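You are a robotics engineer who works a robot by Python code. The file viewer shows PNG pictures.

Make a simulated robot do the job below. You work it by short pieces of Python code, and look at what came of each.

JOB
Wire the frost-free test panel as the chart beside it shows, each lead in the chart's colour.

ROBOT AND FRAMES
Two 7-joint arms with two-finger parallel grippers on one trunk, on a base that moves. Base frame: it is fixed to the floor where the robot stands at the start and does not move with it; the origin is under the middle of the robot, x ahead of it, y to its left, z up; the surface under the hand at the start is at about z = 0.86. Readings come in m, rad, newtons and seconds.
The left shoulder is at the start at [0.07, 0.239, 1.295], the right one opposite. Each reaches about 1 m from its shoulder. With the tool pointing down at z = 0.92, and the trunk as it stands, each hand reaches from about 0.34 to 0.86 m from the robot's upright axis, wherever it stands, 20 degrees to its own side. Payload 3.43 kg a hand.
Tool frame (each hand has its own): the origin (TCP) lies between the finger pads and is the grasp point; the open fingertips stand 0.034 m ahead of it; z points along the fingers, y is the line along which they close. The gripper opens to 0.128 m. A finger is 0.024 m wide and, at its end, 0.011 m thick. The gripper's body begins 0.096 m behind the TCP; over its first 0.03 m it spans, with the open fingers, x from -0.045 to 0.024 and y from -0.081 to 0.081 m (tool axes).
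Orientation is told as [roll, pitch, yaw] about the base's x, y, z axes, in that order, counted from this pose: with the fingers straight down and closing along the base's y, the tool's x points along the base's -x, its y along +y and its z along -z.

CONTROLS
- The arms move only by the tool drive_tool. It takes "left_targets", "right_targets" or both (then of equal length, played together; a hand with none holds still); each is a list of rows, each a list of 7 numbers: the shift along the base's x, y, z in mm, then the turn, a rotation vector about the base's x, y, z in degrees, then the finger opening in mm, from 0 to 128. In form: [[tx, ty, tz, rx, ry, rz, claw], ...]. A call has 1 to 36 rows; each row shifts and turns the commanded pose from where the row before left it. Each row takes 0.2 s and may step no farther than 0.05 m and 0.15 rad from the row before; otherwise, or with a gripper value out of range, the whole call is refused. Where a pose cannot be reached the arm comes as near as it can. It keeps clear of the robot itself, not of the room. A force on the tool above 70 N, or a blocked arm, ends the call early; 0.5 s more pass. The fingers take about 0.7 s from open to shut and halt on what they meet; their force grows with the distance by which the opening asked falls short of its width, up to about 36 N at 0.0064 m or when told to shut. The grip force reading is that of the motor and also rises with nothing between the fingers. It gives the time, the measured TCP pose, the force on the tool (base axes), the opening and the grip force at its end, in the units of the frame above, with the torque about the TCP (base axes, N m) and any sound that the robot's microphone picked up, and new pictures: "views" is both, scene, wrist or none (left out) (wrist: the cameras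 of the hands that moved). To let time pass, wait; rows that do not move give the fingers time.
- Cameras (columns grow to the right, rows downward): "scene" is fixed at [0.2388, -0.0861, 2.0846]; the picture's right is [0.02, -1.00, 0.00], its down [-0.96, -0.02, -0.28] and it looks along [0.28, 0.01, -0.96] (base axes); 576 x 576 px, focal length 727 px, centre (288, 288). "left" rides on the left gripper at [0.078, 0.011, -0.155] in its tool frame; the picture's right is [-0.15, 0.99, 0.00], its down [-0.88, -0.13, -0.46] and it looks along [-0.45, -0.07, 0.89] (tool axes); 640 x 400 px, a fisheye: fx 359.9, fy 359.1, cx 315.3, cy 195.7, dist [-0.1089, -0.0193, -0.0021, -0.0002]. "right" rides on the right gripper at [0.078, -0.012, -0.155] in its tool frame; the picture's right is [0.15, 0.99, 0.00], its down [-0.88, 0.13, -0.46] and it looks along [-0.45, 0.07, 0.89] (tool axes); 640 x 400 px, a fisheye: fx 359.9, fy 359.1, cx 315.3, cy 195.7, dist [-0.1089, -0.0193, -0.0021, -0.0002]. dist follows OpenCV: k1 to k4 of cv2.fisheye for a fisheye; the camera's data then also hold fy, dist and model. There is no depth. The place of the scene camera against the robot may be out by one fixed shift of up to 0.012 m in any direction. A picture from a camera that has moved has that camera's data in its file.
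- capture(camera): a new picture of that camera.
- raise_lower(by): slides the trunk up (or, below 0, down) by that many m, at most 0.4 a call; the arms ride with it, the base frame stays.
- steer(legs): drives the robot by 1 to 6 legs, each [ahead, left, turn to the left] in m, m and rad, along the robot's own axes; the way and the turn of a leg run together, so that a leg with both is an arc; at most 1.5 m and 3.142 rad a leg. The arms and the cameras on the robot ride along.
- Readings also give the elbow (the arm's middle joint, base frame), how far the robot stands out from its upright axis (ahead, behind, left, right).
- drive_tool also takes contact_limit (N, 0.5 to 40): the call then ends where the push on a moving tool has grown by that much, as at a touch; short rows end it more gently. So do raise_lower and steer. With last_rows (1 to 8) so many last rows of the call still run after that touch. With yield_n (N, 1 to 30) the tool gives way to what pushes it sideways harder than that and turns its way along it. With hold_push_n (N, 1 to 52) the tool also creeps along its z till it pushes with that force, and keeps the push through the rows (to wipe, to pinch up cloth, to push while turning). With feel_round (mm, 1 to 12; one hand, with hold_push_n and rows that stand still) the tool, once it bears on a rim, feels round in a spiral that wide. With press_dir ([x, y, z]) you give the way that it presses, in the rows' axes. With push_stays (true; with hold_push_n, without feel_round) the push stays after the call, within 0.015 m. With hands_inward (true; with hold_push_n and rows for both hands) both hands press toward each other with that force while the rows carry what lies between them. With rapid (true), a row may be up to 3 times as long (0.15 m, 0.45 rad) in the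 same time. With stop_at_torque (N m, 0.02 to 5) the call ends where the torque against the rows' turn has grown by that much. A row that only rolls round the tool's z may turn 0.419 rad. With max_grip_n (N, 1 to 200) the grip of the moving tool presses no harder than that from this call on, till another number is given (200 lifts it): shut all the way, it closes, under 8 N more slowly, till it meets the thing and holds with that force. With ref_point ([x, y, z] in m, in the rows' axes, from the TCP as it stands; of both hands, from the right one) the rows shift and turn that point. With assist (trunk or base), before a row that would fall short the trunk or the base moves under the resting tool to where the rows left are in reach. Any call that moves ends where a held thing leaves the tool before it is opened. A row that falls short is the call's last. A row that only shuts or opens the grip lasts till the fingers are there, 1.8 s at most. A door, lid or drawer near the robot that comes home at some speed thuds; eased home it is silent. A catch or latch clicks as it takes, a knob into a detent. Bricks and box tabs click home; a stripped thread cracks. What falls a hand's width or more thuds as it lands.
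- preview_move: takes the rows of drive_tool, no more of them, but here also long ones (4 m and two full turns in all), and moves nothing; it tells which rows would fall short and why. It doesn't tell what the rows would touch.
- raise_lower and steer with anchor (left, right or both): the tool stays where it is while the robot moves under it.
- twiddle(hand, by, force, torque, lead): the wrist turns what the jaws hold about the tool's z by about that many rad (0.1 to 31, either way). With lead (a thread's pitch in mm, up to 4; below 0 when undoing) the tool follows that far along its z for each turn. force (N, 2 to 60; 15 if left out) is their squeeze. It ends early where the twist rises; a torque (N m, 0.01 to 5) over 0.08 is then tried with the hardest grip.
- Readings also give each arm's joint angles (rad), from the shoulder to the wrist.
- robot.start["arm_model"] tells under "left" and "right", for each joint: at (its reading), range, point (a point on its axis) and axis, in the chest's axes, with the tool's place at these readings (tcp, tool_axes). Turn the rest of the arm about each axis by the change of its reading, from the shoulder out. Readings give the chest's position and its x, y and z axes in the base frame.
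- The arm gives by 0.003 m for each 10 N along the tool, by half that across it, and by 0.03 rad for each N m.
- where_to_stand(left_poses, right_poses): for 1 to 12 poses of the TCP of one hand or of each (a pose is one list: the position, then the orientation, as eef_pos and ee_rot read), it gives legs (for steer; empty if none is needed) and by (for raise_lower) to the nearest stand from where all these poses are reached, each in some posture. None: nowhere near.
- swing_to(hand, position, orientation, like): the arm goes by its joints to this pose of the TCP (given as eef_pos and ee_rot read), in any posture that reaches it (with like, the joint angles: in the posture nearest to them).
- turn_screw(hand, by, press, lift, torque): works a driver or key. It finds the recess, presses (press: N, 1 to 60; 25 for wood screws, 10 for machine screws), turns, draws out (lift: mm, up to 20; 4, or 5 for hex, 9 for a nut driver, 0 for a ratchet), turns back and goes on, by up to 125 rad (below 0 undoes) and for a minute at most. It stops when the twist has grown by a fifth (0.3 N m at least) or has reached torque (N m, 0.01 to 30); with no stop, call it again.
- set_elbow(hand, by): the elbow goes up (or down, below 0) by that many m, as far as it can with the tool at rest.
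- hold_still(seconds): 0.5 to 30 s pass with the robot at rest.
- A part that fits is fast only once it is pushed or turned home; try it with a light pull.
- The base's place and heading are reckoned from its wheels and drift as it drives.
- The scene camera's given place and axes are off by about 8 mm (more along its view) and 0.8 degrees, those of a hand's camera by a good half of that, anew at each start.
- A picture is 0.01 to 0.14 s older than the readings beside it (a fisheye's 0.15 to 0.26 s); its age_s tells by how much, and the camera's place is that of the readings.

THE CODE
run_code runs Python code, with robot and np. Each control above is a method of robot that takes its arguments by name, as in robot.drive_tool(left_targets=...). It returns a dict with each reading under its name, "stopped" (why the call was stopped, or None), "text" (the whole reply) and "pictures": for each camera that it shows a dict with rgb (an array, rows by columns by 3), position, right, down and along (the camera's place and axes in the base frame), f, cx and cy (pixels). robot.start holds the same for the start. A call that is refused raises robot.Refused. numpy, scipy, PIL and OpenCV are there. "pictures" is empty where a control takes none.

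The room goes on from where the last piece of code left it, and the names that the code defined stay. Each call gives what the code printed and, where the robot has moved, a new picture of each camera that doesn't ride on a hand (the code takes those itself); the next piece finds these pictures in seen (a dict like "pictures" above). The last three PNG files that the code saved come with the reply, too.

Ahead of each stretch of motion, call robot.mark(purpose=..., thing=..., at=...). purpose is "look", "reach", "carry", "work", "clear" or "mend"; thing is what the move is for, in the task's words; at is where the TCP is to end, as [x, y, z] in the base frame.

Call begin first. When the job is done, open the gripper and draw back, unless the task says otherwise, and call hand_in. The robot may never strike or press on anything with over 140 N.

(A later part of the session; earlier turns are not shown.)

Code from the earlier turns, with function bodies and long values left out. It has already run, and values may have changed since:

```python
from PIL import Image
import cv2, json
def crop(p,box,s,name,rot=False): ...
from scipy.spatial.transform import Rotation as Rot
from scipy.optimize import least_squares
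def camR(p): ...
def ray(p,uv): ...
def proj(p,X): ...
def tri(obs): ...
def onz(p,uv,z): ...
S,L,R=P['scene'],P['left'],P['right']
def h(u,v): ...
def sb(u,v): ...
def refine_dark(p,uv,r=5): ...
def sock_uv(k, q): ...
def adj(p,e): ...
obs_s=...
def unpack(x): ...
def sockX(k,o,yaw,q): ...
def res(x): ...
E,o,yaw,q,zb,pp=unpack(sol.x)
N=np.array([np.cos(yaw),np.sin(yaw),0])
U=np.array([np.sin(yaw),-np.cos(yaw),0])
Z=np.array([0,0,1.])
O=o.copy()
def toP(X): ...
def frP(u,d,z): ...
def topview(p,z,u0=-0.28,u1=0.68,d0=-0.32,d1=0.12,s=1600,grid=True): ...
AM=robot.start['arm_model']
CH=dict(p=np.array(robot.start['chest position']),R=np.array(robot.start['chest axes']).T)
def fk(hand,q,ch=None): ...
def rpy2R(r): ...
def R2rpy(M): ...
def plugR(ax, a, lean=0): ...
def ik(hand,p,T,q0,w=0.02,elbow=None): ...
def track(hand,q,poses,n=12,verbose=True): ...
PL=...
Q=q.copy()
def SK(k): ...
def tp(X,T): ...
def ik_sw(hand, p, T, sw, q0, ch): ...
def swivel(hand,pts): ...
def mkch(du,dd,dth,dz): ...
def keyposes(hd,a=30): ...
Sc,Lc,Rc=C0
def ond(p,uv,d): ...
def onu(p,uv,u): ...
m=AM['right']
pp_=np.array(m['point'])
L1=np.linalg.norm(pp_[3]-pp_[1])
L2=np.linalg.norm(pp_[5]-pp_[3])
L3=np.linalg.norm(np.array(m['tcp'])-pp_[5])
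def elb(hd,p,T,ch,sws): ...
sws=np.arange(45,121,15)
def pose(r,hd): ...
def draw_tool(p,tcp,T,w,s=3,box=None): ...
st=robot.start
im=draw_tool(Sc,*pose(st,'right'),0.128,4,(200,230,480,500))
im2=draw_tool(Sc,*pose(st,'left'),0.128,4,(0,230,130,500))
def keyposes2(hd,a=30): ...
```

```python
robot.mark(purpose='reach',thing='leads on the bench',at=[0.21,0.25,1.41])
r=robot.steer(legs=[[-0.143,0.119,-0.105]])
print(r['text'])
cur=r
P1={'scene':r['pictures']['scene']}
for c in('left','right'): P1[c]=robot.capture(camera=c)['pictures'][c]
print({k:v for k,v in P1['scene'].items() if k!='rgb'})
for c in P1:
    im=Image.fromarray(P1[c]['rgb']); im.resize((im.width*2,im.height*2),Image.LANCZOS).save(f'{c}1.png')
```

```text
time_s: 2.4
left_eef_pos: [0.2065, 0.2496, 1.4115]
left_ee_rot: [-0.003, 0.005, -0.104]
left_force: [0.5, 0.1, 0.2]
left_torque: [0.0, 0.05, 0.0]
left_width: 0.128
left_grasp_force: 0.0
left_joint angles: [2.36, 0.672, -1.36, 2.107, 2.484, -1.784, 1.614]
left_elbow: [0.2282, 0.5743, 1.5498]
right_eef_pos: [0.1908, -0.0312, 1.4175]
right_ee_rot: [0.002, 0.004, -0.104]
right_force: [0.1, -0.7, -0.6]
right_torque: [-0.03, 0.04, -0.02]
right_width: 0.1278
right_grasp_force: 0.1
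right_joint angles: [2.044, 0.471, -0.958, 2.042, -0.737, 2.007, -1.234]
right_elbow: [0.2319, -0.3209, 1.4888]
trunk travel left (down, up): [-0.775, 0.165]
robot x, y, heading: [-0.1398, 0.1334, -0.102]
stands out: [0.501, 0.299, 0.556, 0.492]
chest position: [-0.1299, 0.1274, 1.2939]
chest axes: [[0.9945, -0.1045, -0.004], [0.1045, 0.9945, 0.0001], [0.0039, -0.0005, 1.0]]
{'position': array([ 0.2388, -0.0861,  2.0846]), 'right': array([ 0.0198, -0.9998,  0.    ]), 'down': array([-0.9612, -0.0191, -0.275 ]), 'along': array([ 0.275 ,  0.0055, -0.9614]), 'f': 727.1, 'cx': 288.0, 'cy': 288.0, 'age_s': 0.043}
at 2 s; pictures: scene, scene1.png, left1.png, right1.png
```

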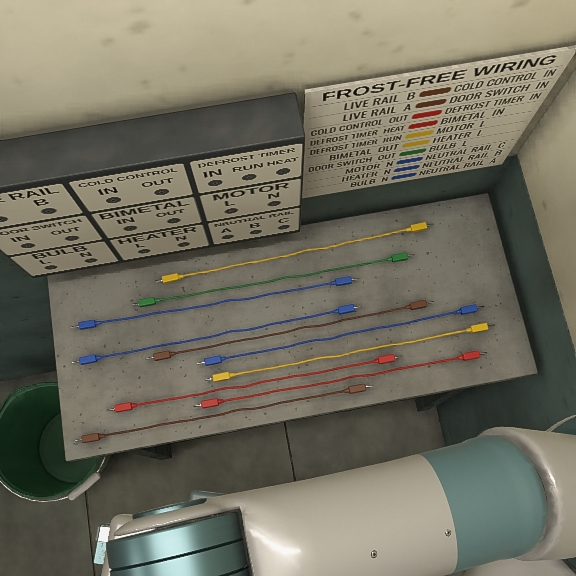

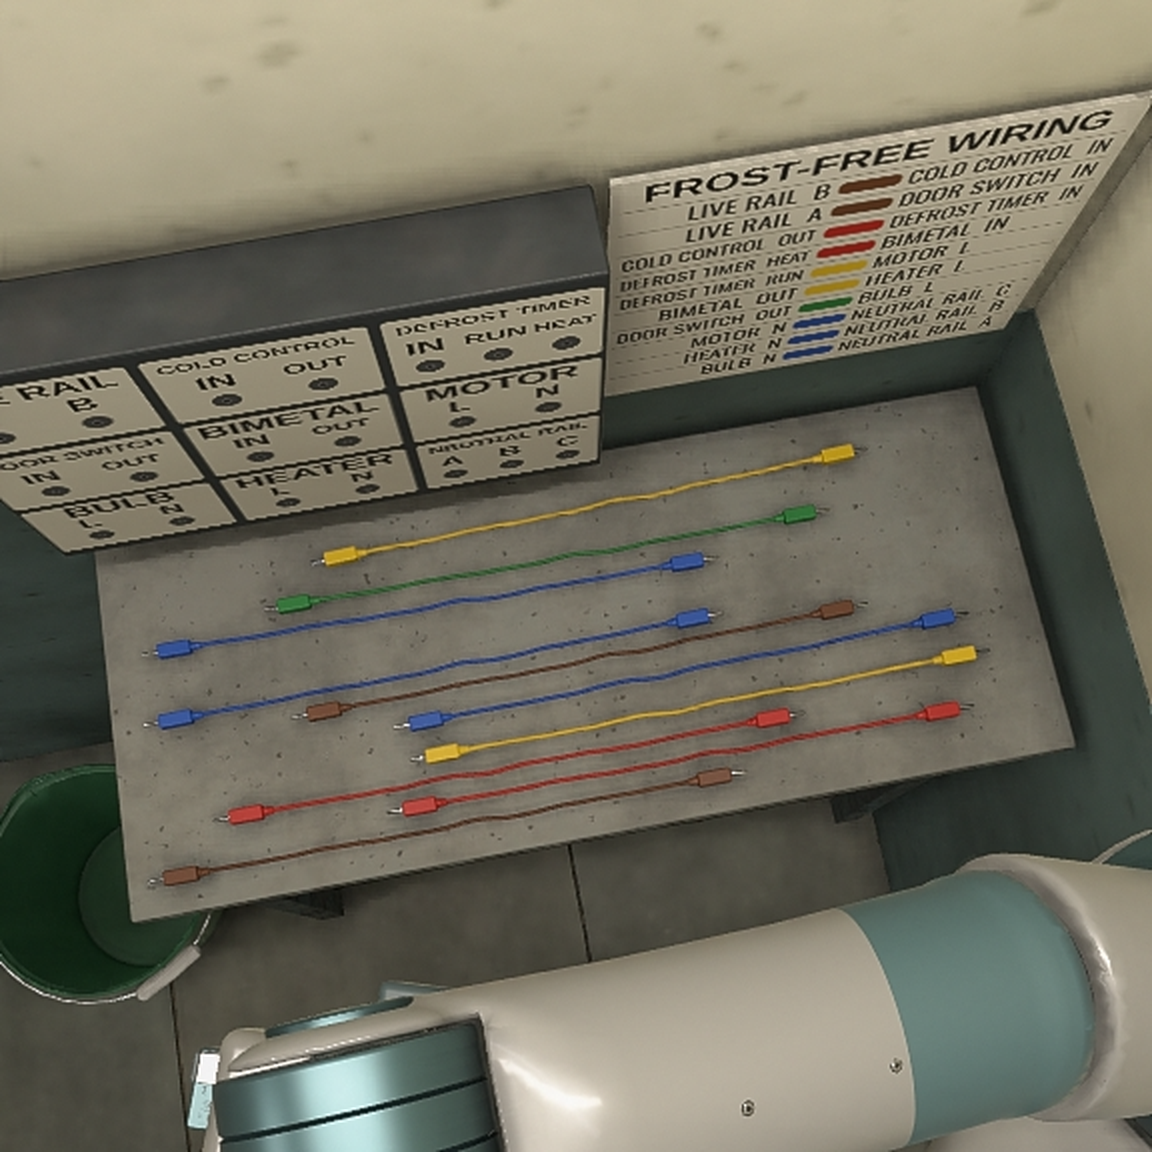

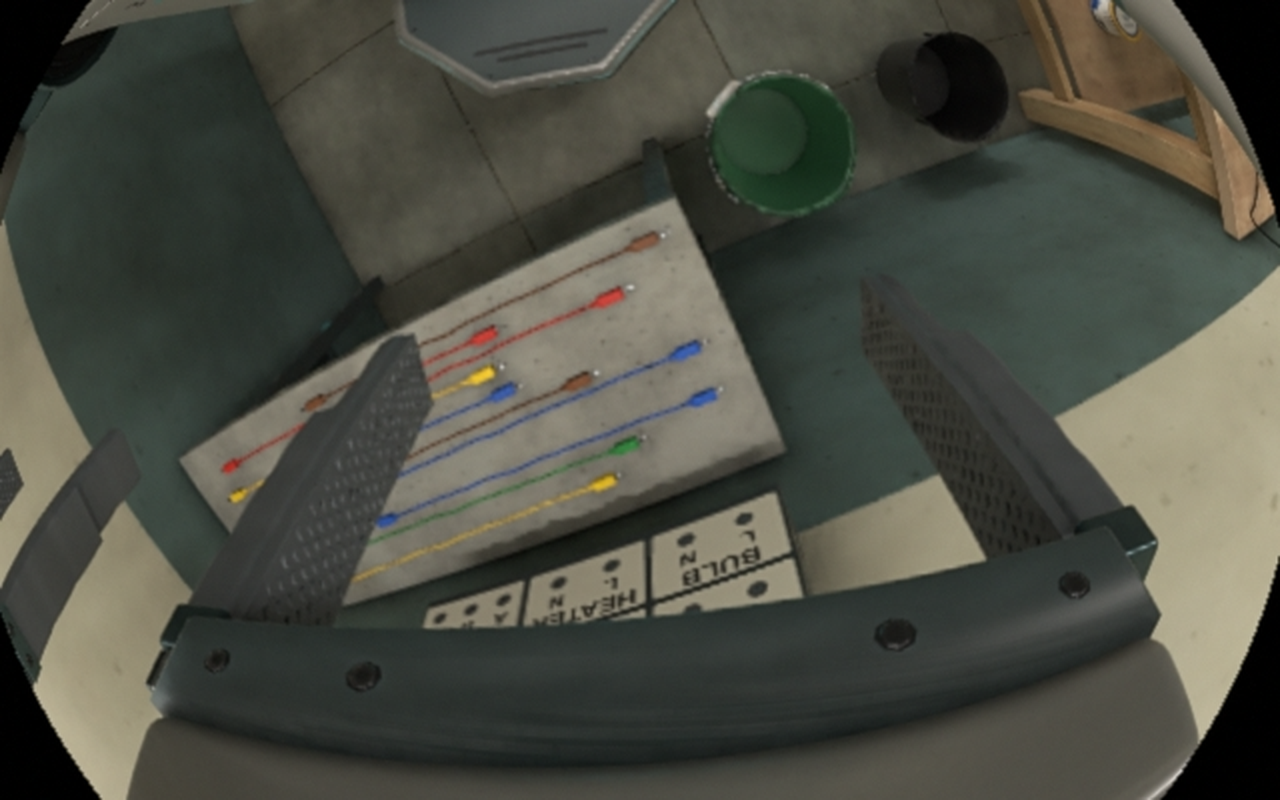

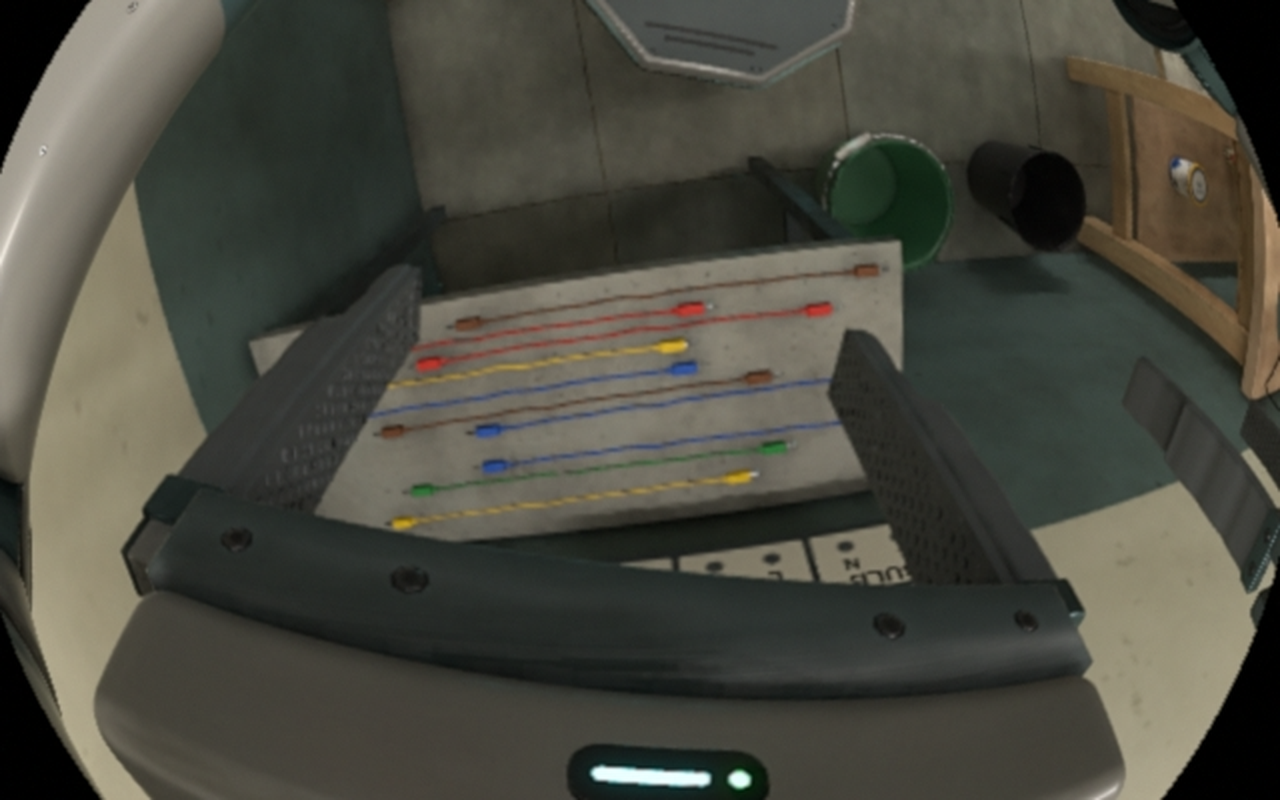

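```python
def setch(r):
    global CH
    CH=dict(p=np.array(r['chest position']),R=np.array(r['chest axes']).T)
setch(cur)
COL=dict(y='y',g='g',b='b',r='r',br='br')
def colof(k): return 'br' if k.startswith('br') else k[0]
def cscore(rgb,c):
    f=rgb.astype(float)+1; s=f.sum(2); r_,g_,b_=f[...,0]/s,f[...,1]/s,f[...,2]/s
    return {'y':(r_+g_)/2-b_,'g':g_-(r_+b_)/2,'b':b_-r_,'r':r_-(g_+b_)/2,'br':r_-(g_+b_)/2}[c]
def plug_center(p,X,ax,c,z):
    # rectify round X, return the pixel of the body's middle
    s=4000; ax=np.array(ax); lat=np.cross(Z,ax)
    aa,bb=np.meshgrid(np.arange(-0.03,0.03,1/s),np.arange(-0.013,0.013,1/s))
    W=np.array([X[0],X[1],z])+aa[...,None]*ax+bb[...,None]*lat
    uv=proj(p,W).astype(np.float32); im=cv2.remap(p['rgb'],uv[...,0],uv[...,1],cv2.INTER_LINEAR)
    sc=cscore(im,c); lo=np.percentile(sc,20); hi=np.percentile(sc,92)
    if hi-lo<0.05: return None
    m=(sc>(lo+hi)/2).astype(np.uint8); m=cv2.morphologyEx(m,cv2.MORPH_OPEN,np.ones((37,37),np.uint8))
    if m.sum()<0.6*27*12*16: return None
    return proj(p,W[m>0].mean(0))
views=[dict(cam='scene',p=P1['scene'],stand=1),dict(cam='left',p=L,stand=0),dict(cam='right',p=R,stand=0),dict(cam='left',p=P1['left'],stand=1),dict(cam='right',p=P1['right'],stand=1)]
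CI_=dict(scene=0,left=1,right=2)
hide={1:['b2r','b3r','gr','y2r'],2:['gl','b1r'],3:['br1r','r2r','b1r','br2r','b2r','b3r','gr','y2r','y1r'],4:['r1r','y1r','b1r','b2l','b3l']}
PP={k+s:frP(*PL[k][i],zb) for k in PL for i,s in enumerate('lr')}
for vi,v in enumerate(views):
    c=adj(v['p'],E[CI_[v['cam']]]); v['plug']={}; v['sock']={}
    for k,X in PP.items():
        if k in hide.get(vi,[]): continue
        uv=plug_center(c,X,U,colof(k),zb)
        if uv is not None: v['plug'][k]=uv
for i,k,uv in obs_s: views[i]['sock'][k]=uv
for k,s in dict(UL=(744,518),UN=(686,539),HL=(611,566),HN=(559,583),NA=(504,600),NB=(470,609),NC=(440,618),DI=(758,589)).items(): views[3]['sock'][k]=refine_dark(P1['left'],h(*s))
for k,s in dict(UN=(846,546),HL=(772,558),HN=(715,567)).items(): views[4]['sock'][k]=refine_dark(P1['right'],h(*s))
pk=list(PP)
def unpack(x): return x[:18].reshape(3,6),x[18:21],x[21],x[22:26],x[26],x[27:30],x[30:].reshape(-1,2)
def vcam(v,E,od):
    c=adj(v['p'],E[CI_[v['cam']]])
    if v['stand']==0:
        Rz=Rot.from_euler('z',od[2]).as_matrix(); c['position']=Rz@c['position']+[od[0],od[1],0]
        for k in('right','down','along'): c[k]=Rz@c[k]
    return c
def res(x):
    E,o,yaw,q,zb,od,pp=unpack(x); r=[]
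    for v in views:
        c=vcam(v,E,od)
        if v['sock']: r+=list(((proj(c,[sockX(k,o,yaw,q) for k in v['sock']])-np.array(list(v['sock'].values())))/0.4).ravel())
        if v['plug']: r+=list(((proj(c,[[*pp[pk.index(k)],zb] for k in v['plug']])-np.array(list(v['plug'].values())))/0.5).ravel())
    r+=list(E[0]/[.008,.008,.012,.01,.01,.01])+list(E[1]/[.003,.003,.004,.006,.006,.006])+list(E[2]/[.003,.003,.004,.006,.006,.006])+[(zb-0.866)/0.006]+list(od/[.005,.005,.005])
    return np.array(r)
x0=np.r_[E.ravel(),O,yaw,Q,zb,0,0,0,np.array([PP[k][:2] for k in pk]).ravel()]
sol=least_squares(res,x0,loss='soft_l1',x_scale=0.01); E,o,yaw,Q,zb,od,pp=unpack(sol.x)
print(E,o,np.degrees(yaw),Q,zb,od,np.sqrt(np.mean(sol.fun**2)),[len(v['plug']) for v in views])
O=o.copy();N=np.array([np.cos(yaw),np.sin(yaw),0]);U=np.array([np.sin(yaw),-np.cos(yaw),0])
PP={k:np.r_[pp[i],zb] for i,k in enumerate(pk)}
for k in PL: print(k,toP(PP[k+'l'])[:2],toP(PP[k+'r'])[:2],np.linalg.norm(PP[k+'l']-PP[k+'r']))
Image.fromarray(topview(vcam(views[0],E,od),zb)).save('a.png')
def rows_to(p0,T0,p1,T1,w0,w1,n=None,step=0.04,rs=0.12):
    rv=Rot.from_matrix(T1@T0.T).as_rotvec()
    n=n or max(1,int(np.ceil(max(np.linalg.norm(p1-p0)/step,np.linalg.norm(rv)/rs))))
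    return [[*((p1-p0)*1000/n),*np.degrees(rv/n),w0+(w1-w0)*(i+1)/n] for i in range(n)]
T=plugR(U,30,9); p0,T0=pose(cur,'right'); p1=PP['gr']-0.034*T[:,2]+[0,0,0.01]-0.04*T[:,2]
print(robot.preview_move(right_targets=rows_to(p0,T0,p1,T,128,30))['text'])
```

```text
[[ 0.003   0.0029  0.0179 -0.009   0.0052  0.0082]
 [-0.0014 -0.001   0.0015 -0.0051 -0.0007 -0.0082]
 [ 0.0016  0.0032 -0.0092 -0.0014 -0.0027  0.0003]] [0.5906 0.0997 1.024 ] 11.031770502860033 [0.1408 0.1008 0.0302 0.0432] 0.8619789500058316 [-0.0008 -0.0038 -0.0012] 0.4434322707398893 [20, 16, 18, 11, 15]
y2 [-0.0129  0.0022] [0.4263 0.0162] 0.43942471134518474
g [-0.0593 -0.0327] [ 0.3821 -0.032 ] 0.4413811713505527
b3 [-0.1641 -0.0536] [ 0.2772 -0.0566] 0.4412917159467105
b2 [-0.1692 -0.1135] [ 0.272  -0.1064] 0.44121179550385814
br2 [-0.0464 -0.1292] [ 0.3945 -0.1214] 0.4410366266814897
b1 [ 0.036  -0.1528] [ 0.4774 -0.1445] 0.44146085937068047
y1 [ 0.0463 -0.182 ] [ 0.486  -0.1789] 0.4397551727177404
r2 [-0.1207 -0.2026] [ 0.3205 -0.2027] 0.44114192379371736
r1 [ 0.0206 -0.2218] [ 0.461  -0.2224] 0.4403953642697605
br1 [-0.179  -0.2424] [ 0.2623 -0.242 ] 0.44127395807295416
every row is in reach
at 2 s; pictures: scene, a.png
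```

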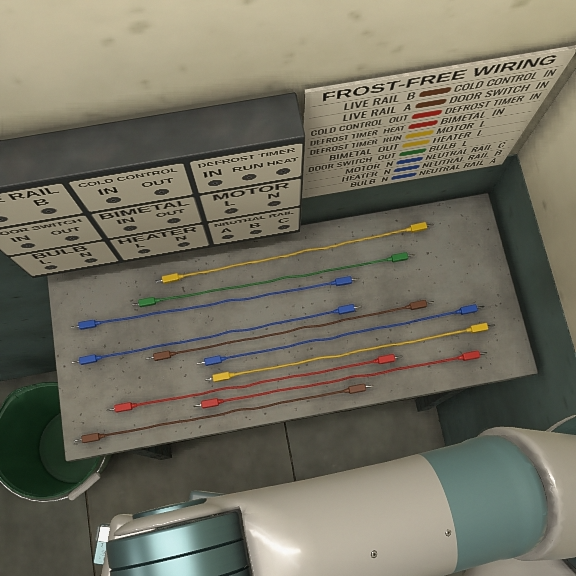

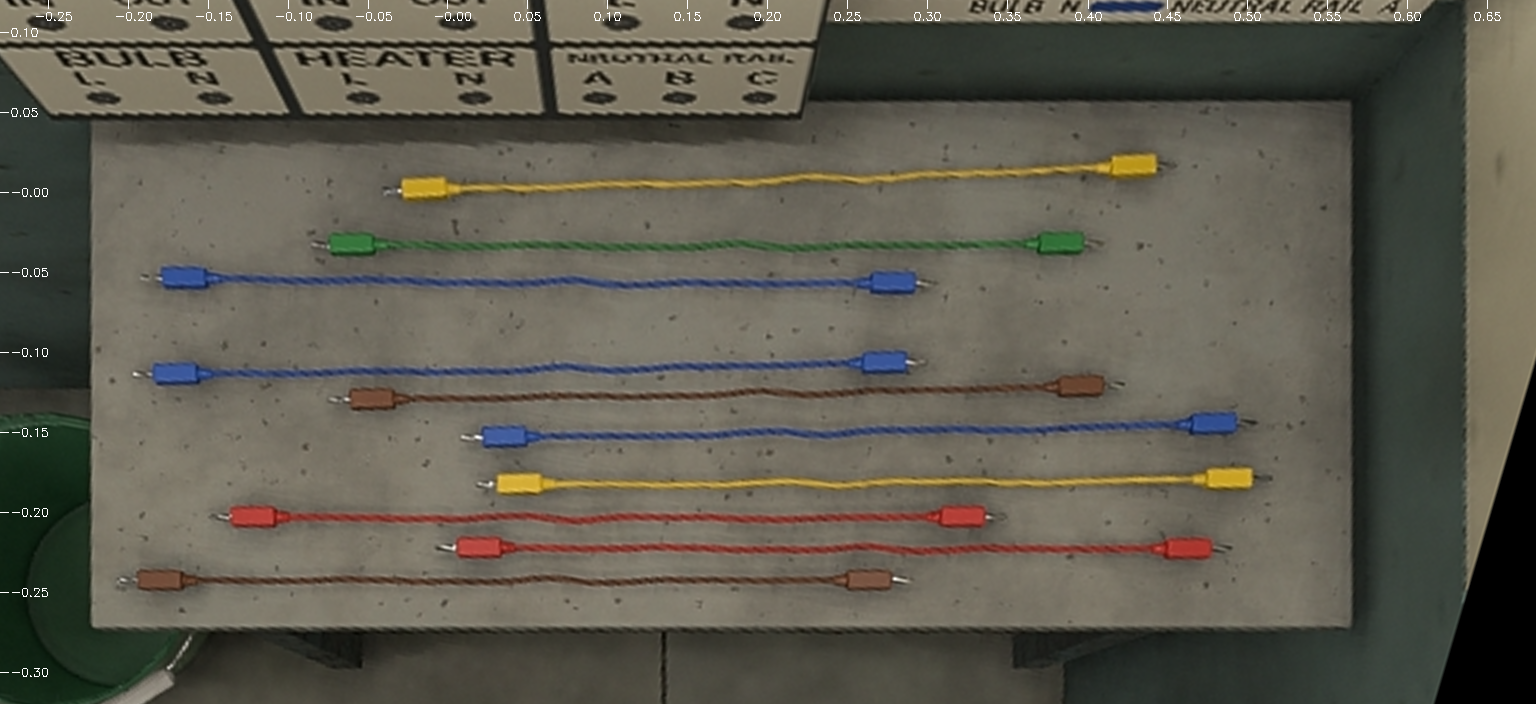

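```python
def body_pts(hd,q):
    p,T,pts,_=fk(hd,q)
    loc=[[x,y,z] for x in(-.045,.024) for y in(-.081,.081) for z in(-.096,-.16)]+[[x,y,.034] for x in(-.012,.012) for y in(-.075,.075)]+[[.1,0,-.15]]
    return p,np.array(loc)@T.T+p,pts
qL=np.array(cur['left_joint angles'])
for (u,d,z,ln) in [(-0.03,-0.10,1.0,18),(-0.05,-0.18,1.1,18),(-0.08,-0.25,1.2,18),(-0.12,-0.3,1.3,18)]:
    T=plugR(-U,30,-ln); pt=frP(u,d,z)
    qt,e=ik_sw('left',pt,T,70,np.array([1.3,.3,-2,1.7,-1.8,1.5,0]),CH); print((u,d,z),np.round(qt,2),round(e,3))
    p0=fk('left',qL)[0]
    for s in np.linspace(0,1,9):
        p,B,pts=body_pts('left',qL+(qt-qL)*s); a=(pt-p0)/np.linalg.norm(pt-p0); t=np.clip((p-p0)@a,0,np.linalg.norm(pt-p0))
        print('   %.2f'%s,np.round(toP(p),2),'dev %.2f'%np.linalg.norm(p-p0-t*a),'dmax %.2f'%toP(B)[:,1].max(),'wrist',np.round(toP(pts[5]),2),'el',np.round(toP(pts[3]),2))
```

```text
(-0.03, -0.1, 1.0) [ 1.64  0.02 -1.95  1.43 -1.67  1.77  0.2 ] 0.0
   0.00 [-0.22 -0.35  1.41] dev 0.00 dmax -0.29 wrist [-0.22 -0.35  1.65] el [-0.53 -0.26  1.55]
   0.12 [-0.06 -0.25  1.42] dev 0.16 dmax -0.19 wrist [-0.17 -0.3   1.62] el [-0.49 -0.24  1.54]
   0.25 [ 0.06 -0.17  1.47] dev 0.31 dmax -0.09 wrist [-0.12 -0.26  1.58] el [-0.45 -0.21  1.52]
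   0.38 [ 0.15 -0.16  1.5 ] dev 0.40 dmax -0.08 wrist [-0.08 -0.22  1.53] el [-0.41 -0.19  1.49]
   0.50 [ 0.2  -0.21  1.47] dev 0.41 dmax -0.12 wrist [-0.04 -0.19  1.47] el [-0.37 -0.17  1.46]
   0.62 [ 0.2  -0.28  1.34] dev 0.36 dmax -0.12 wrist [ 0.   -0.17  1.41] el [-0.34 -0.16  1.43]
   0.75 [ 0.15 -0.28  1.17] dev 0.26 dmax -0.13 wrist [ 0.04 -0.16  1.34] el [-0.3  -0.16  1.39]
   0.88 [ 0.05 -0.21  1.04] dev 0.13 dmax -0.09 wrist [ 0.06 -0.15  1.26] el [-0.26 -0.16  1.35]
   1.00 [-0.03 -0.1   1.  ] dev 0.00 dmax -0.02 wrist [ 0.09 -0.16  1.19] el [-0.23 -0.16  1.31]
(-0.05, -0.18, 1.1) [ 1.8   0.07 -1.85  1.73 -1.47  1.88  0.41] 0.0
   0.00 [-0.22 -0.35  1.41] dev 0.00 dmax -0.29 wrist [-0.22 -0.35  1.65] el [-0.53 -0.26  1.55]
   0.12 [-0.07 -0.27  1.42] dev 0.15 dmax -0.21 wrist [-0.18 -0.32  1.62] el [-0.5  -0.24  1.54]
   0.25 [ 0.06 -0.22  1.48] dev 0.29 dmax -0.14 wrist [-0.14 -0.29  1.59] el [-0.46 -0.22  1.53]
   0.38 [ 0.14 -0.24  1.52] dev 0.37 dmax -0.16 wrist [-0.09 -0.27  1.55] el [-0.42 -0.2   1.51]
   0.50 [ 0.17 -0.32  1.5 ] dev 0.39 dmax -0.19 wrist [-0.06 -0.25  1.5 ] el [-0.39 -0.19  1.49]
   0.62 [ 0.15 -0.39  1.39] dev 0.34 dmax -0.22 wrist [-0.02 -0.24  1.45] el [-0.35 -0.18  1.47]
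   0.75 [ 0.08 -0.39  1.24] dev 0.25 dmax -0.23 wrist [ 0.01 -0.23  1.4 ] el [-0.32 -0.17  1.44]
   0.88 [ 0.01 -0.3   1.13] dev 0.13 dmax -0.18 wrist [ 0.04 -0.23  1.35] el [-0.28 -0.17  1.42]
   1.00 [-0.05 -0.18  1.1 ] dev 0.00 dmax -0.10 wrist [ 0.07 -0.24  1.29] el [-0.25 -0.17  1.38]
(-0.08, -0.25, 1.2) [ 1.97  0.1  -1.7   1.93 -1.23  1.96  0.57] 0.0
   0.00 [-0.22 -0.35  1.41] dev 0.00 dmax -0.29 wrist [-0.22 -0.35  1.65] el [-0.53 -0.26  1.55]
   0.12 [-0.07 -0.28  1.43] dev 0.14 dmax -0.23 wrist [-0.18 -0.33  1.63] el [-0.5  -0.25  1.55]
   0.25 [ 0.05 -0.26  1.49] dev 0.28 dmax -0.19 wrist [-0.15 -0.32  1.6 ] el [-0.47 -0.23  1.54]
   0.38 [ 0.12 -0.31  1.55] dev 0.36 dmax -0.23 wrist [-0.11 -0.31  1.57] el [-0.43 -0.22  1.53]
   0.50 [ 0.14 -0.41  1.54] dev 0.38 dmax -0.26 wrist [-0.08 -0.3   1.54] el [-0.4  -0.21  1.52]
   0.62 [ 0.09 -0.48  1.45] dev 0.33 dmax -0.31 wrist [-0.04 -0.3   1.51] el [-0.37 -0.2   1.51]
   0.75 [ 0.02 -0.47  1.32] dev 0.25 dmax -0.31 wrist [-0.01 -0.3   1.47] el [-0.33 -0.19  1.49]
   0.88 [-0.04 -0.38  1.22] dev 0.13 dmax -0.25 wrist [ 0.01 -0.3   1.43] el [-0.3  -0.19  1.48]
   1.00 [-0.08 -0.25  1.2 ] dev 0.00 dmax -0.17 wrist [ 0.04 -0.31  1.39] el [-0.27 -0.18  1.46]
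(-0.12, -0.3, 1.3) [ 2.16  0.16 -1.58  2.01 -0.98  2.01  0.62] 0.017
   0.00 [-0.22 -0.35  1.41] dev 0.00 dmax -0.29 wrist [-0.22 -0.35  1.65] el [-0.53 -0.26  1.55]
   0.12 [-0.07 -0.3   1.44] dev 0.13 dmax -0.24 wrist [-0.19 -0.35  1.63] el [-0.51 -0.25  1.55]
   0.25 [ 0.04 -0.29  1.51] dev 0.27 dmax -0.22 wrist [-0.16 -0.34  1.62] el [-0.48 -0.24  1.56]
   0.38 [ 0.1  -0.36  1.58] dev 0.36 dmax -0.26 wrist [-0.13 -0.34  1.6 ] el [-0.45 -0.24  1.56]
   0.50 [ 0.1  -0.46  1.59] dev 0.38 dmax -0.31 wrist [-0.1  -0.34  1.58] el [-0.42 -0.23  1.55]
   0.62 [ 0.05 -0.54  1.51] dev 0.34 dmax -0.36 wrist [-0.08 -0.34  1.56] el [-0.39 -0.23  1.55]
   0.75 [-0.02 -0.53  1.39] dev 0.25 dmax -0.36 wrist [-0.05 -0.35  1.54] el [-0.36 -0.22  1.55]
   0.88 [-0.09 -0.43  1.3 ] dev 0.13 dmax -0.30 wrist [-0.03 -0.36  1.52] el [-0.33 -0.22  1.54]
   1.00 [-0.12 -0.3   1.3 ] dev 0.00 dmax -0.22 wrist [-0.   -0.36  1.49] el [-0.31 -0.22  1.53]
at 2 s; pictures: none, as the robot has not moved
```

```python
from scipy.spatial.transform import Slerp
from scipy.ndimage import uniform_filter1d
ZB=0.856   # bench top, to be refined
def boxpts(x,y,z,n=(4,7,4)):
    g=np.stack(np.meshgrid(np.linspace(*x,n[0]),np.linspace(*y,n[1]),np.linspace(*z,n[2]),indexing='ij'),-1).reshape(-1,3); return g
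th=np.linspace(0,2*np.pi,16,endpoint=False)
def toolcloud(w):
    d=dict(house=boxpts((-.04,.024),(-.068,.068),(-.165,-.096),(4,9,8)),
      wrist=np.array([[.055*np.cos(t),.055*np.sin(t),z] for t in th for z in np.linspace(-.29,-.165,6)]),
      cam=boxpts((.03,.1),(-.028,.028),(-.18,-.135),(4,3,3)),
      fing=np.vstack([boxpts((-.012,.012),(s*w/2,s*(w/2+.011)),(-.096,.034),(2,2,8)) for s in(-1,1)]))
    return d
def sdbox(Pp,lo,hi):
    d=np.maximum(np.array(lo)-Pp,Pp-np.array(hi)); return np.where((d>0).any(1),np.linalg.norm(np.maximum(d,0),axis=1),d.max(1))
def room(Pw,bench=True):
    Pp=toP(Pw); d=dict(panel=sdbox(Pp,(-.211,0,0.99),(.211,.07,1.316)).min(),wall=(0.055-Pp[:,1]).min(),rwall=(0.573-Pp[:,0]).min())
    if bench: d['bench']=sdbox(Pp,(-.223,-.273,0.8),(.565,.06,ZB)).min()
    return d
def clear(p,T,w=0.03):
    best=(9,'')
    for k,c in toolcloud(w).items():
        for o_,v in room(c@T.T+p,bench=k!='fing').items():
            if k=='fing' and o_=='panel' and v>0.002: continue
            if v<best[0]: best=(round(float(v),4),k+'/'+o_)
    return best
def dense(keys,step=0.04,rs=0.115):
    # keys: (p,T,w[,slow]) ; gives the key times in rows
    t=[0]
    for a,b in zip(keys[:-1],keys[1:]):
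        f=b[3] if len(b)>3 else 1
        t.append(t[-1]+max(0.3,f*max(np.linalg.norm(b[0]-a[0])/step,Rot.from_matrix(b[1]@a[1].T).magnitude()/rs)))
    return np.array(t)
def sample(keys,t,n,sm=2.0):
    # n rows; corners and ends rounded over sm rows
    K=20; tt=t/t[-1]*(n-sm); s=np.clip(np.arange(-2*n*K,3*n*K+1)/K-sm/2,0,tt[-1])
    pos=np.array([np.interp(s,tt,[k[0][i] for k in keys]) for i in range(3)]).T
    w=np.interp(s,tt,[k[2] for k in keys])
    qs=Slerp(tt,Rot.from_matrix([k[1] for k in keys]))(s).as_quat()
    for i in range(1,len(qs)):
        if qs[i]@qs[i-1]<0: qs[i]*=-1
    m=int(sm*K)|1
    if sm>0: pos=uniform_filter1d(pos,m,axis=0,mode='nearest'); qs=uniform_filter1d(qs,m,axis=0,mode='nearest')
    idx=2*n*K+np.arange(n+1)*K
    return pos[idx],Rot.from_quat(qs[idx]).as_matrix(),w[idx]
def torows(pos,Ts,w):
    return [[*map(float,(pos[i+1]-pos[i])*1000),*map(float,np.degrees(Rot.from_matrix(Ts[i+1]@Ts[i].T).as_rotvec())),float(w[i+1])] for i in range(len(pos)-1)]
W=dict(left=128.,right=128.)
def plan(sm=2.0,n=None,**ks):
    keys={hd:[(*pose(cur,hd),W[hd])]+list(k) for hd,k in ks.items()}
    ts={hd:dense(k) for hd,k in keys.items()}
    n=n or int(np.ceil(max(t[-1] for t in ts.values())+sm))
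    return {hd:sample(keys[hd],ts[hd],n,sm) for hd in keys}
def check(pl,pv=True):
    for hd,(pos,Ts,w) in pl.items():
        c=[clear(p,T,max(x,12)/1000) for p,T,x in zip(pos,Ts,w)]; i=int(np.argmin([x[0] for x in c])); print(hd,len(pos)-1,'rows; least room',c[i],'at',i,'end',c[-1])
    if len(pl)==2 or True:
        A={hd:(pl[hd][0],pl[hd][1]) if hd in pl else None for hd in('left','right')}; n=len(next(iter(pl.values()))[0]); dm=9
        cl=np.vstack(list(toolcloud(0.03).values()))[::3]
        for i in range(n):
            X=[]
            for hd in A:
                p,T=(A[hd][0][i],A[hd][1][i]) if A[hd] else pose(cur,hd); X.append(cl@T.T+p)
            dm=min(dm,np.sqrt(((X[0][:,None]-X[1][None])**2).sum(2).min()))
        print('hands apart %.3f'%dm)
    if pv: print(robot.preview_move(**{hd+'_targets':torows(*v) for hd,v in pl.items()})['text'])
def show(r,hds=('left','right')):
    if r['stopped']: print('STOPPED',r['stopped'])
    extra=[l for l in r['text'].split('\n') if not l.startswith(('left_','right_','time_s','trunk travel','robot x','stands out','chest'))]
    if extra: print(extra)
    for hd in hds:
        print(hd[0],np.round(toP(r[hd+'_eef_pos']),4),'F',np.round([np.dot(r[hd+'_force'],a) for a in(U,N,Z)],1),'w',r[hd+'_width'],r[hd+'_grasp_force'],'q',np.round(r[hd+'_joint angles'],2),'el',np.round(toP(r[hd+'_elbow']),2))
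def run(pl,views='wrist',**kw):
    global cur
    rows={hd+'_targets':torows(*v) for hd,v in pl.items()}
    if views!='none': kw['views']=views
    r=robot.drive_tool(**rows,**kw); cur=r; setch(r)
    for hd in pl: W[hd]=float(pl[hd][2][-1])
    show(r,list(pl))
    for hd in pl:
        p,T=pose(r,hd); print('  off',np.round((p-pl[hd][0][-1])*1000,1),np.round(np.degrees(Rot.from_matrix(T@pl[hd][1][-1].T).as_rotvec()),2))
    return r
def grasp(X,ax,a=30,lean=0,gap=0.0035,w=0.020,back=0.001):
    # TCP for a plug with middle X; the lowest finger corner stands gap over the bench
    T=plugR(ax,a,lean); ax=np.array(ax)/np.linalg.norm(ax); up=np.cross(ax,T[:,1])
    low=min((T@np.array([x,y,0]))[2] for x in(-.012,.012) for y in(-w/2-.011,w/2+.011))
    X=np.array([X[0],X[1],ZB+0.006]); c=X-back*ax; c=c+up*((ZB+gap-low-c[2])/up[2])
    return c-0.034*T[:,2],T
for ln in(16,18,20):
    for a in(5,15): print(ln,a,clear(*grasp(PP['gl'],-U,a,-ln,0.001,back=0)))
for ln in(0,5,9): print('gr',ln,clear(*grasp(PP['gr'],U,30,ln)))
for ln in(14,16,18): print('y2r',ln,clear(*grasp(PP['y2r'],U,8,ln,0.001)))
pg,Tg=grasp(PP['gr'],U,28,5)
pl=plan(right=[(frP(0.30,-0.16,1.08),Tg,30),(pg+0.045*Z-0.01*N,Tg,30)]); check(pl)
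track('right',cur['right_joint angles'],[(str(i),pl['right'][0][i],pl['right'][1][i]) for i in range(3,len(pl['right'][0]),3)],n=3)
```

```text
16 5 (0.0029, 'house/panel')
16 15 (0.0013, 'house/panel')
18 5 (0.0082, 'house/panel')
18 15 (0.0063, 'house/panel')
20 5 (0.0135, 'house/panel')
20 15 (0.0114, 'house/panel')
gr 0 (-0.0101, 'wrist/panel')
gr 5 (0.0043, 'wrist/panel')
gr 9 (0.0219, 'wrist/panel')
y2r 14 (0.0035, 'house/wall')
y2r 16 (0.0086, 'house/wall')
y2r 18 (0.0138, 'house/wall')
right 20 rows; least room (0.0159, 'wrist/panel') at 20 end (0.0159, 'wrist/panel')
hands apart 0.146
every row is in reach
right 3 [ 1.97  0.56 -1.06  2.11 -0.93  2.01 -1.19] err 0.0000 elbow [ 0.38 -0.44  1.46] wrist [ 0.08 -0.39  1.6 ] umax 0.38
right 6 [ 1.85  0.65 -1.21  2.15 -1.24  2.01 -1.09] err 0.0000 elbow [ 0.41 -0.45  1.4 ] wrist [ 0.11 -0.34  1.52] umax 0.41
right 9 [ 1.73  0.69 -1.36  2.09 -1.56  1.98 -0.99] err 0.0000 elbow [ 0.42 -0.45  1.36] wrist [ 0.14 -0.29  1.43] umax 0.42
right 12 [ 1.62  0.69 -1.49  1.93 -1.85  1.93 -0.88] err 0.0000 elbow [ 0.42 -0.45  1.31] wrist [ 0.17 -0.22  1.35] umax 0.42
right 15 [ 1.51  0.63 -1.57  1.66 -2.05  1.8  -0.85] err 0.0000 elbow [ 0.4  -0.43  1.27] wrist [ 0.2  -0.15  1.26] umax 0.42
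right 18 [ 1.42  0.51 -1.62  1.29 -2.13  1.58 -1.02] err 0.0000 elbow [ 0.37 -0.39  1.23] wrist [ 0.24 -0.09  1.18] umax 0.40
at 2 s; pictures: scene
```

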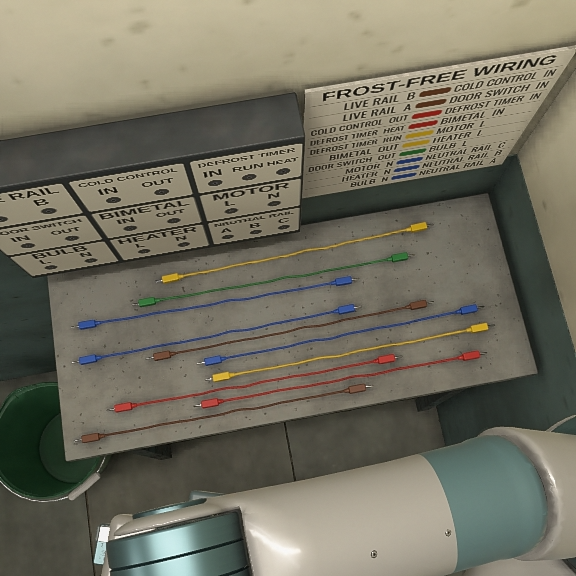

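```python
pg,Tg=grasp(PP['gr'],U,15,0,0.002,back=0)
pL,TL=pose(cur,'left')
pl=plan(right=[(frP(0.31,-0.15,1.08),Tg,30),(pg+0.04*Z,Tg,30)],left=[(pL,TL,30)]); check(pl)
robot.mark(purpose='reach',thing='green lead, right plug',at=list(map(float,pg)))
r=run(pl); print(r['text'])
V=[]  # hand-camera views kept for calibration
def keep(r,hd):
    p=r['pictures'][hd]; V.append(dict(cam=hd,p=p,stand=1,tcp=pose(r,hd),w=r[hd+'_width'],plug={},sock={})); return V[-1]
v=keep(r,'right')
Image.fromarray(draw_tool(adj(v['p'],E[2]),*v['tcp'],v['w'],2)).save('a.png')
```

```text
right 20 rows; least room (0.0188, 'cam/panel') at 19 end (0.019, 'house/wall')
left 20 rows; least room (0.3443, 'house/wall') at 0 end (0.3443, 'house/wall')
hands apart 0.146
every row is in reach
["left joints allow a turn about the tool's z of: [4.887, -1.92]", "right joints allow a turn about the tool's z of: [4.363, -1.571]"]
r [ 0.373  -0.0337  0.9342] F [-0.2 -0.2 -0.8] w 0.0303 0.0 q [ 1.49  0.4  -1.83  0.88 -1.7   1.35 -1.33] el [ 0.33 -0.36  1.25]
l [-0.2206 -0.3495  1.4116] F [0.8 0.3 0.2] w 0.0299 0.0 q [ 2.37  0.67 -1.36  2.1   2.49 -1.79  1.62] el [-0.53 -0.27  1.55]
  off [-1.7  0.   0.3] [-0.09  0.1   0.04]
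  off [-1.1 -0.2  0.1] [ 0.11 -0.01  0.11]
time_s: 7.5
left_eef_pos: [0.2054, 0.2494, 1.4116]
left_ee_rot: [-0.001, 0.005, -0.102]
left_force: [0.4, -0.7, 0.2]
left_torque: [0.0, 0.03, 0.0]
left_width: 0.0299
left_grasp_force: 0.0
left_joint angles: [2.365, 0.668, -1.356, 2.103, 2.491, -1.789, 1.618]
left_elbow: [0.2282, 0.5725, 1.5517]
right_eef_pos: [0.6289, -0.2728, 0.9342]
right_ee_rot: [-0.002, -0.263, -1.377]
right_force: [-0.2, 0.2, -0.8]
right_torque: [-0.02, 0.01, -0.02]
right_width: 0.0303
right_grasp_force: 0.0
right_joint angles: [1.491, 0.405, -1.833, 0.881, -1.705, 1.349, -1.333]
right_elbow: [0.2964, -0.2967, 1.2485]
left joints allow a turn about the tool's z of: [4.887, -1.92]
right joints allow a turn about the tool's z of: [4.363, -1.571]
trunk travel left (down, up): [-0.775, 0.165]
robot x, y, heading: [-0.1398, 0.1334, -0.102]
stands out: [0.863, 0.299, 0.555, 0.459]
chest position: [-0.1295, 0.1285, 1.2921]
chest axes: [[0.9945, -0.1043, -0.0042], [0.1043, 0.9945, 0.0], [0.0041, -0.0004, 1.0]]
at 8 s; pictures: scene, a.png
```

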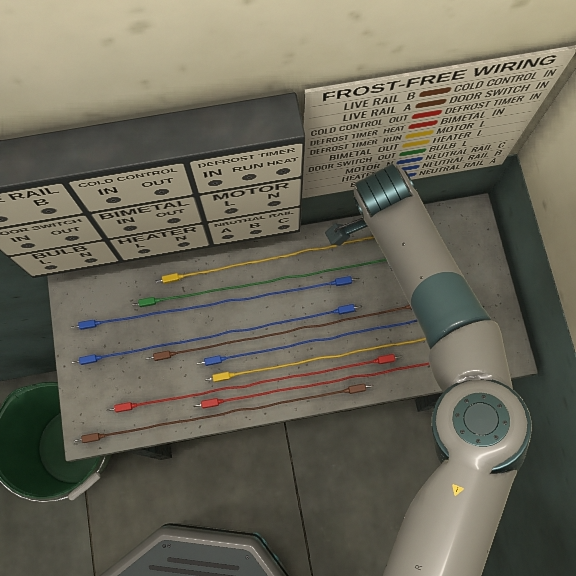

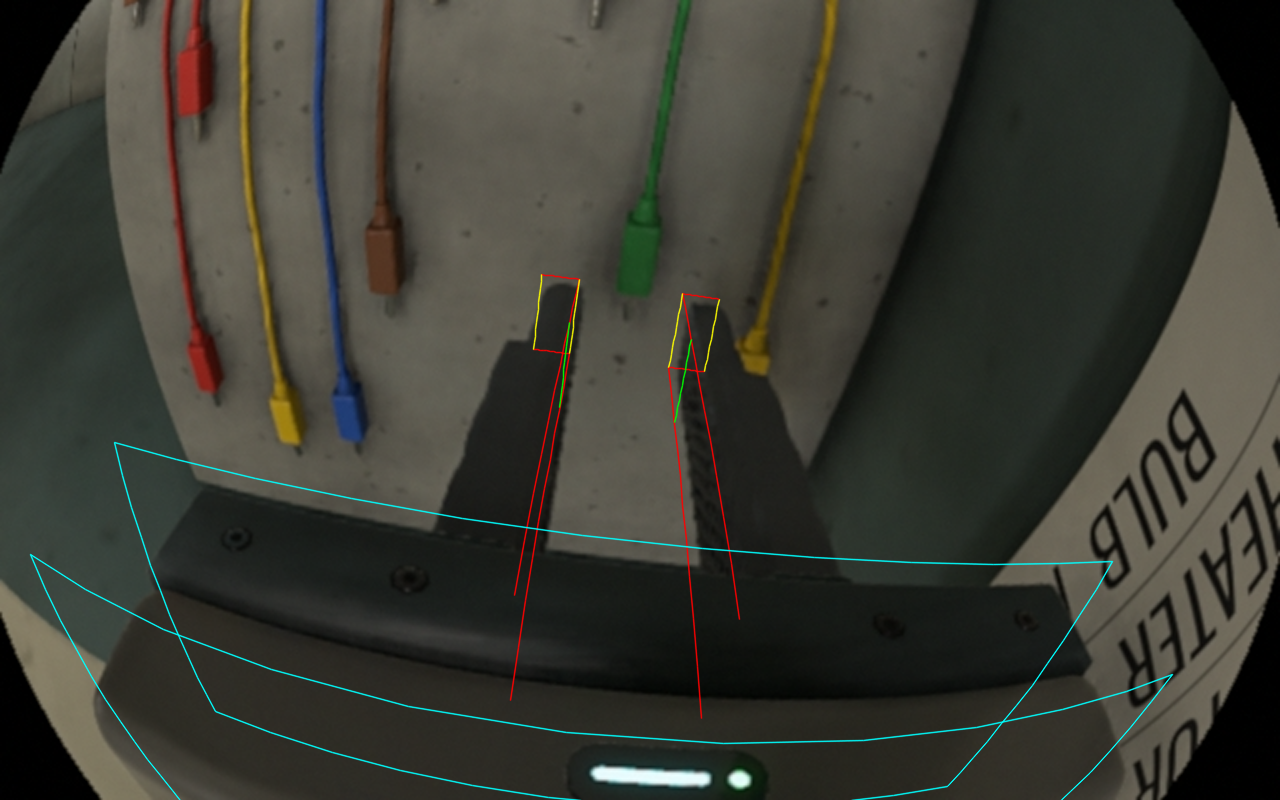

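```python
pgl,Tgl=grasp(PP['gl'],-U,10,-18,0.001,back=0)
pt=frP(-0.08,-0.25,1.08)
qt,e=ik_sw('left',pt,Tgl,75,np.array([1.3,.3,-2,1.7,-1.8,1.5,0]),CH); print(qt,e)
robot.mark(purpose='reach',thing='green lead, left plug',at=list(map(float,pgl)))
try:
    r=robot.swing_to(hand='left',position=list(map(float,pt)),orientation=list(map(float,R2rpy(Tgl))),like=list(map(float,qt)))
    cur=r; setch(r); show(r); print(r['time_s'])
except robot.Refused as ex: print('refused',ex)
```

```text
[ 1.795   0.2367 -1.7729  2.1875 -1.6164  1.6553  0.6827] 6.615944295409763e-12
l [-0.0797 -0.2503  1.0799] F [-0.5  0.5  0.7] w 0.0299 0.0 q [ 1.78  0.24 -1.76  2.2  -1.62  1.68  0.7 ] el [-0.32 -0.15  1.38]
r [ 0.3735 -0.0337  0.9338] F [-0.5  0.7  0.4] w 0.0303 0.0 q [ 1.49  0.4  -1.83  0.88 -1.71  1.35 -1.33] el [ 0.33 -0.36  1.25]
14.6
at 15 s; pictures: scene
```

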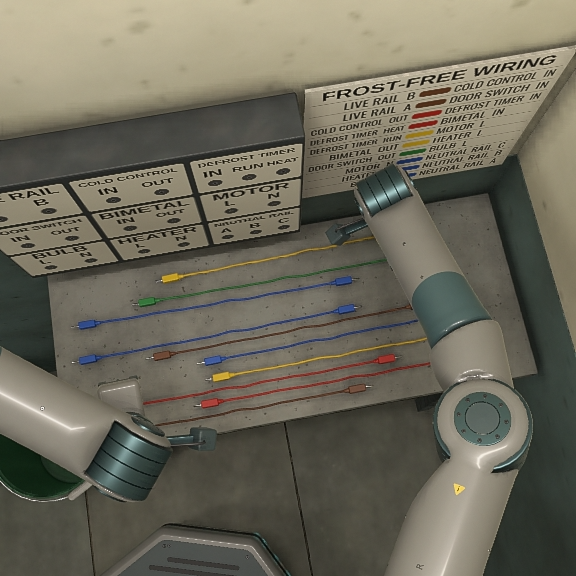

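```python
r=robot.capture(camera='left'); r.update({k:cur[k] for k in cur if k not in r}); v=keep(r,'left')
pre=pgl-0.035*Tgl[:,2]-0.012*N+0.005*Z
pl=plan(left=[(pre,Tgl,30)]); check(pl)
r=run(pl); v2=keep(r,'left')
Image.fromarray(draw_tool(adj(v['p'],E[1]),*v['tcp'],v['w'],2)).save('a.png')
Image.fromarray(draw_tool(adj(v2['p'],E[1]),*v2['tcp'],v2['w'],2)).save('b.png')
```

```text
left 8 rows; least room (0.03, 'house/panel') at 8 end (0.03, 'house/panel')
hands apart 0.151
every row is in reach
["left joints allow a turn about the tool's z of: [3.142, -3.142]"]
l [-0.047  -0.0662  0.9352] F [-0.8 -0.   0. ] w 0.0299 0.1 q [ 1.56  0.25 -1.92  1.62 -1.9   1.44  0.2 ] el [-0.32 -0.15  1.27]
  off [ 0.6 -0.1  0.1] [0.09 0.12 0.03]
at 17 s; pictures: scene, a.png, b.png
```

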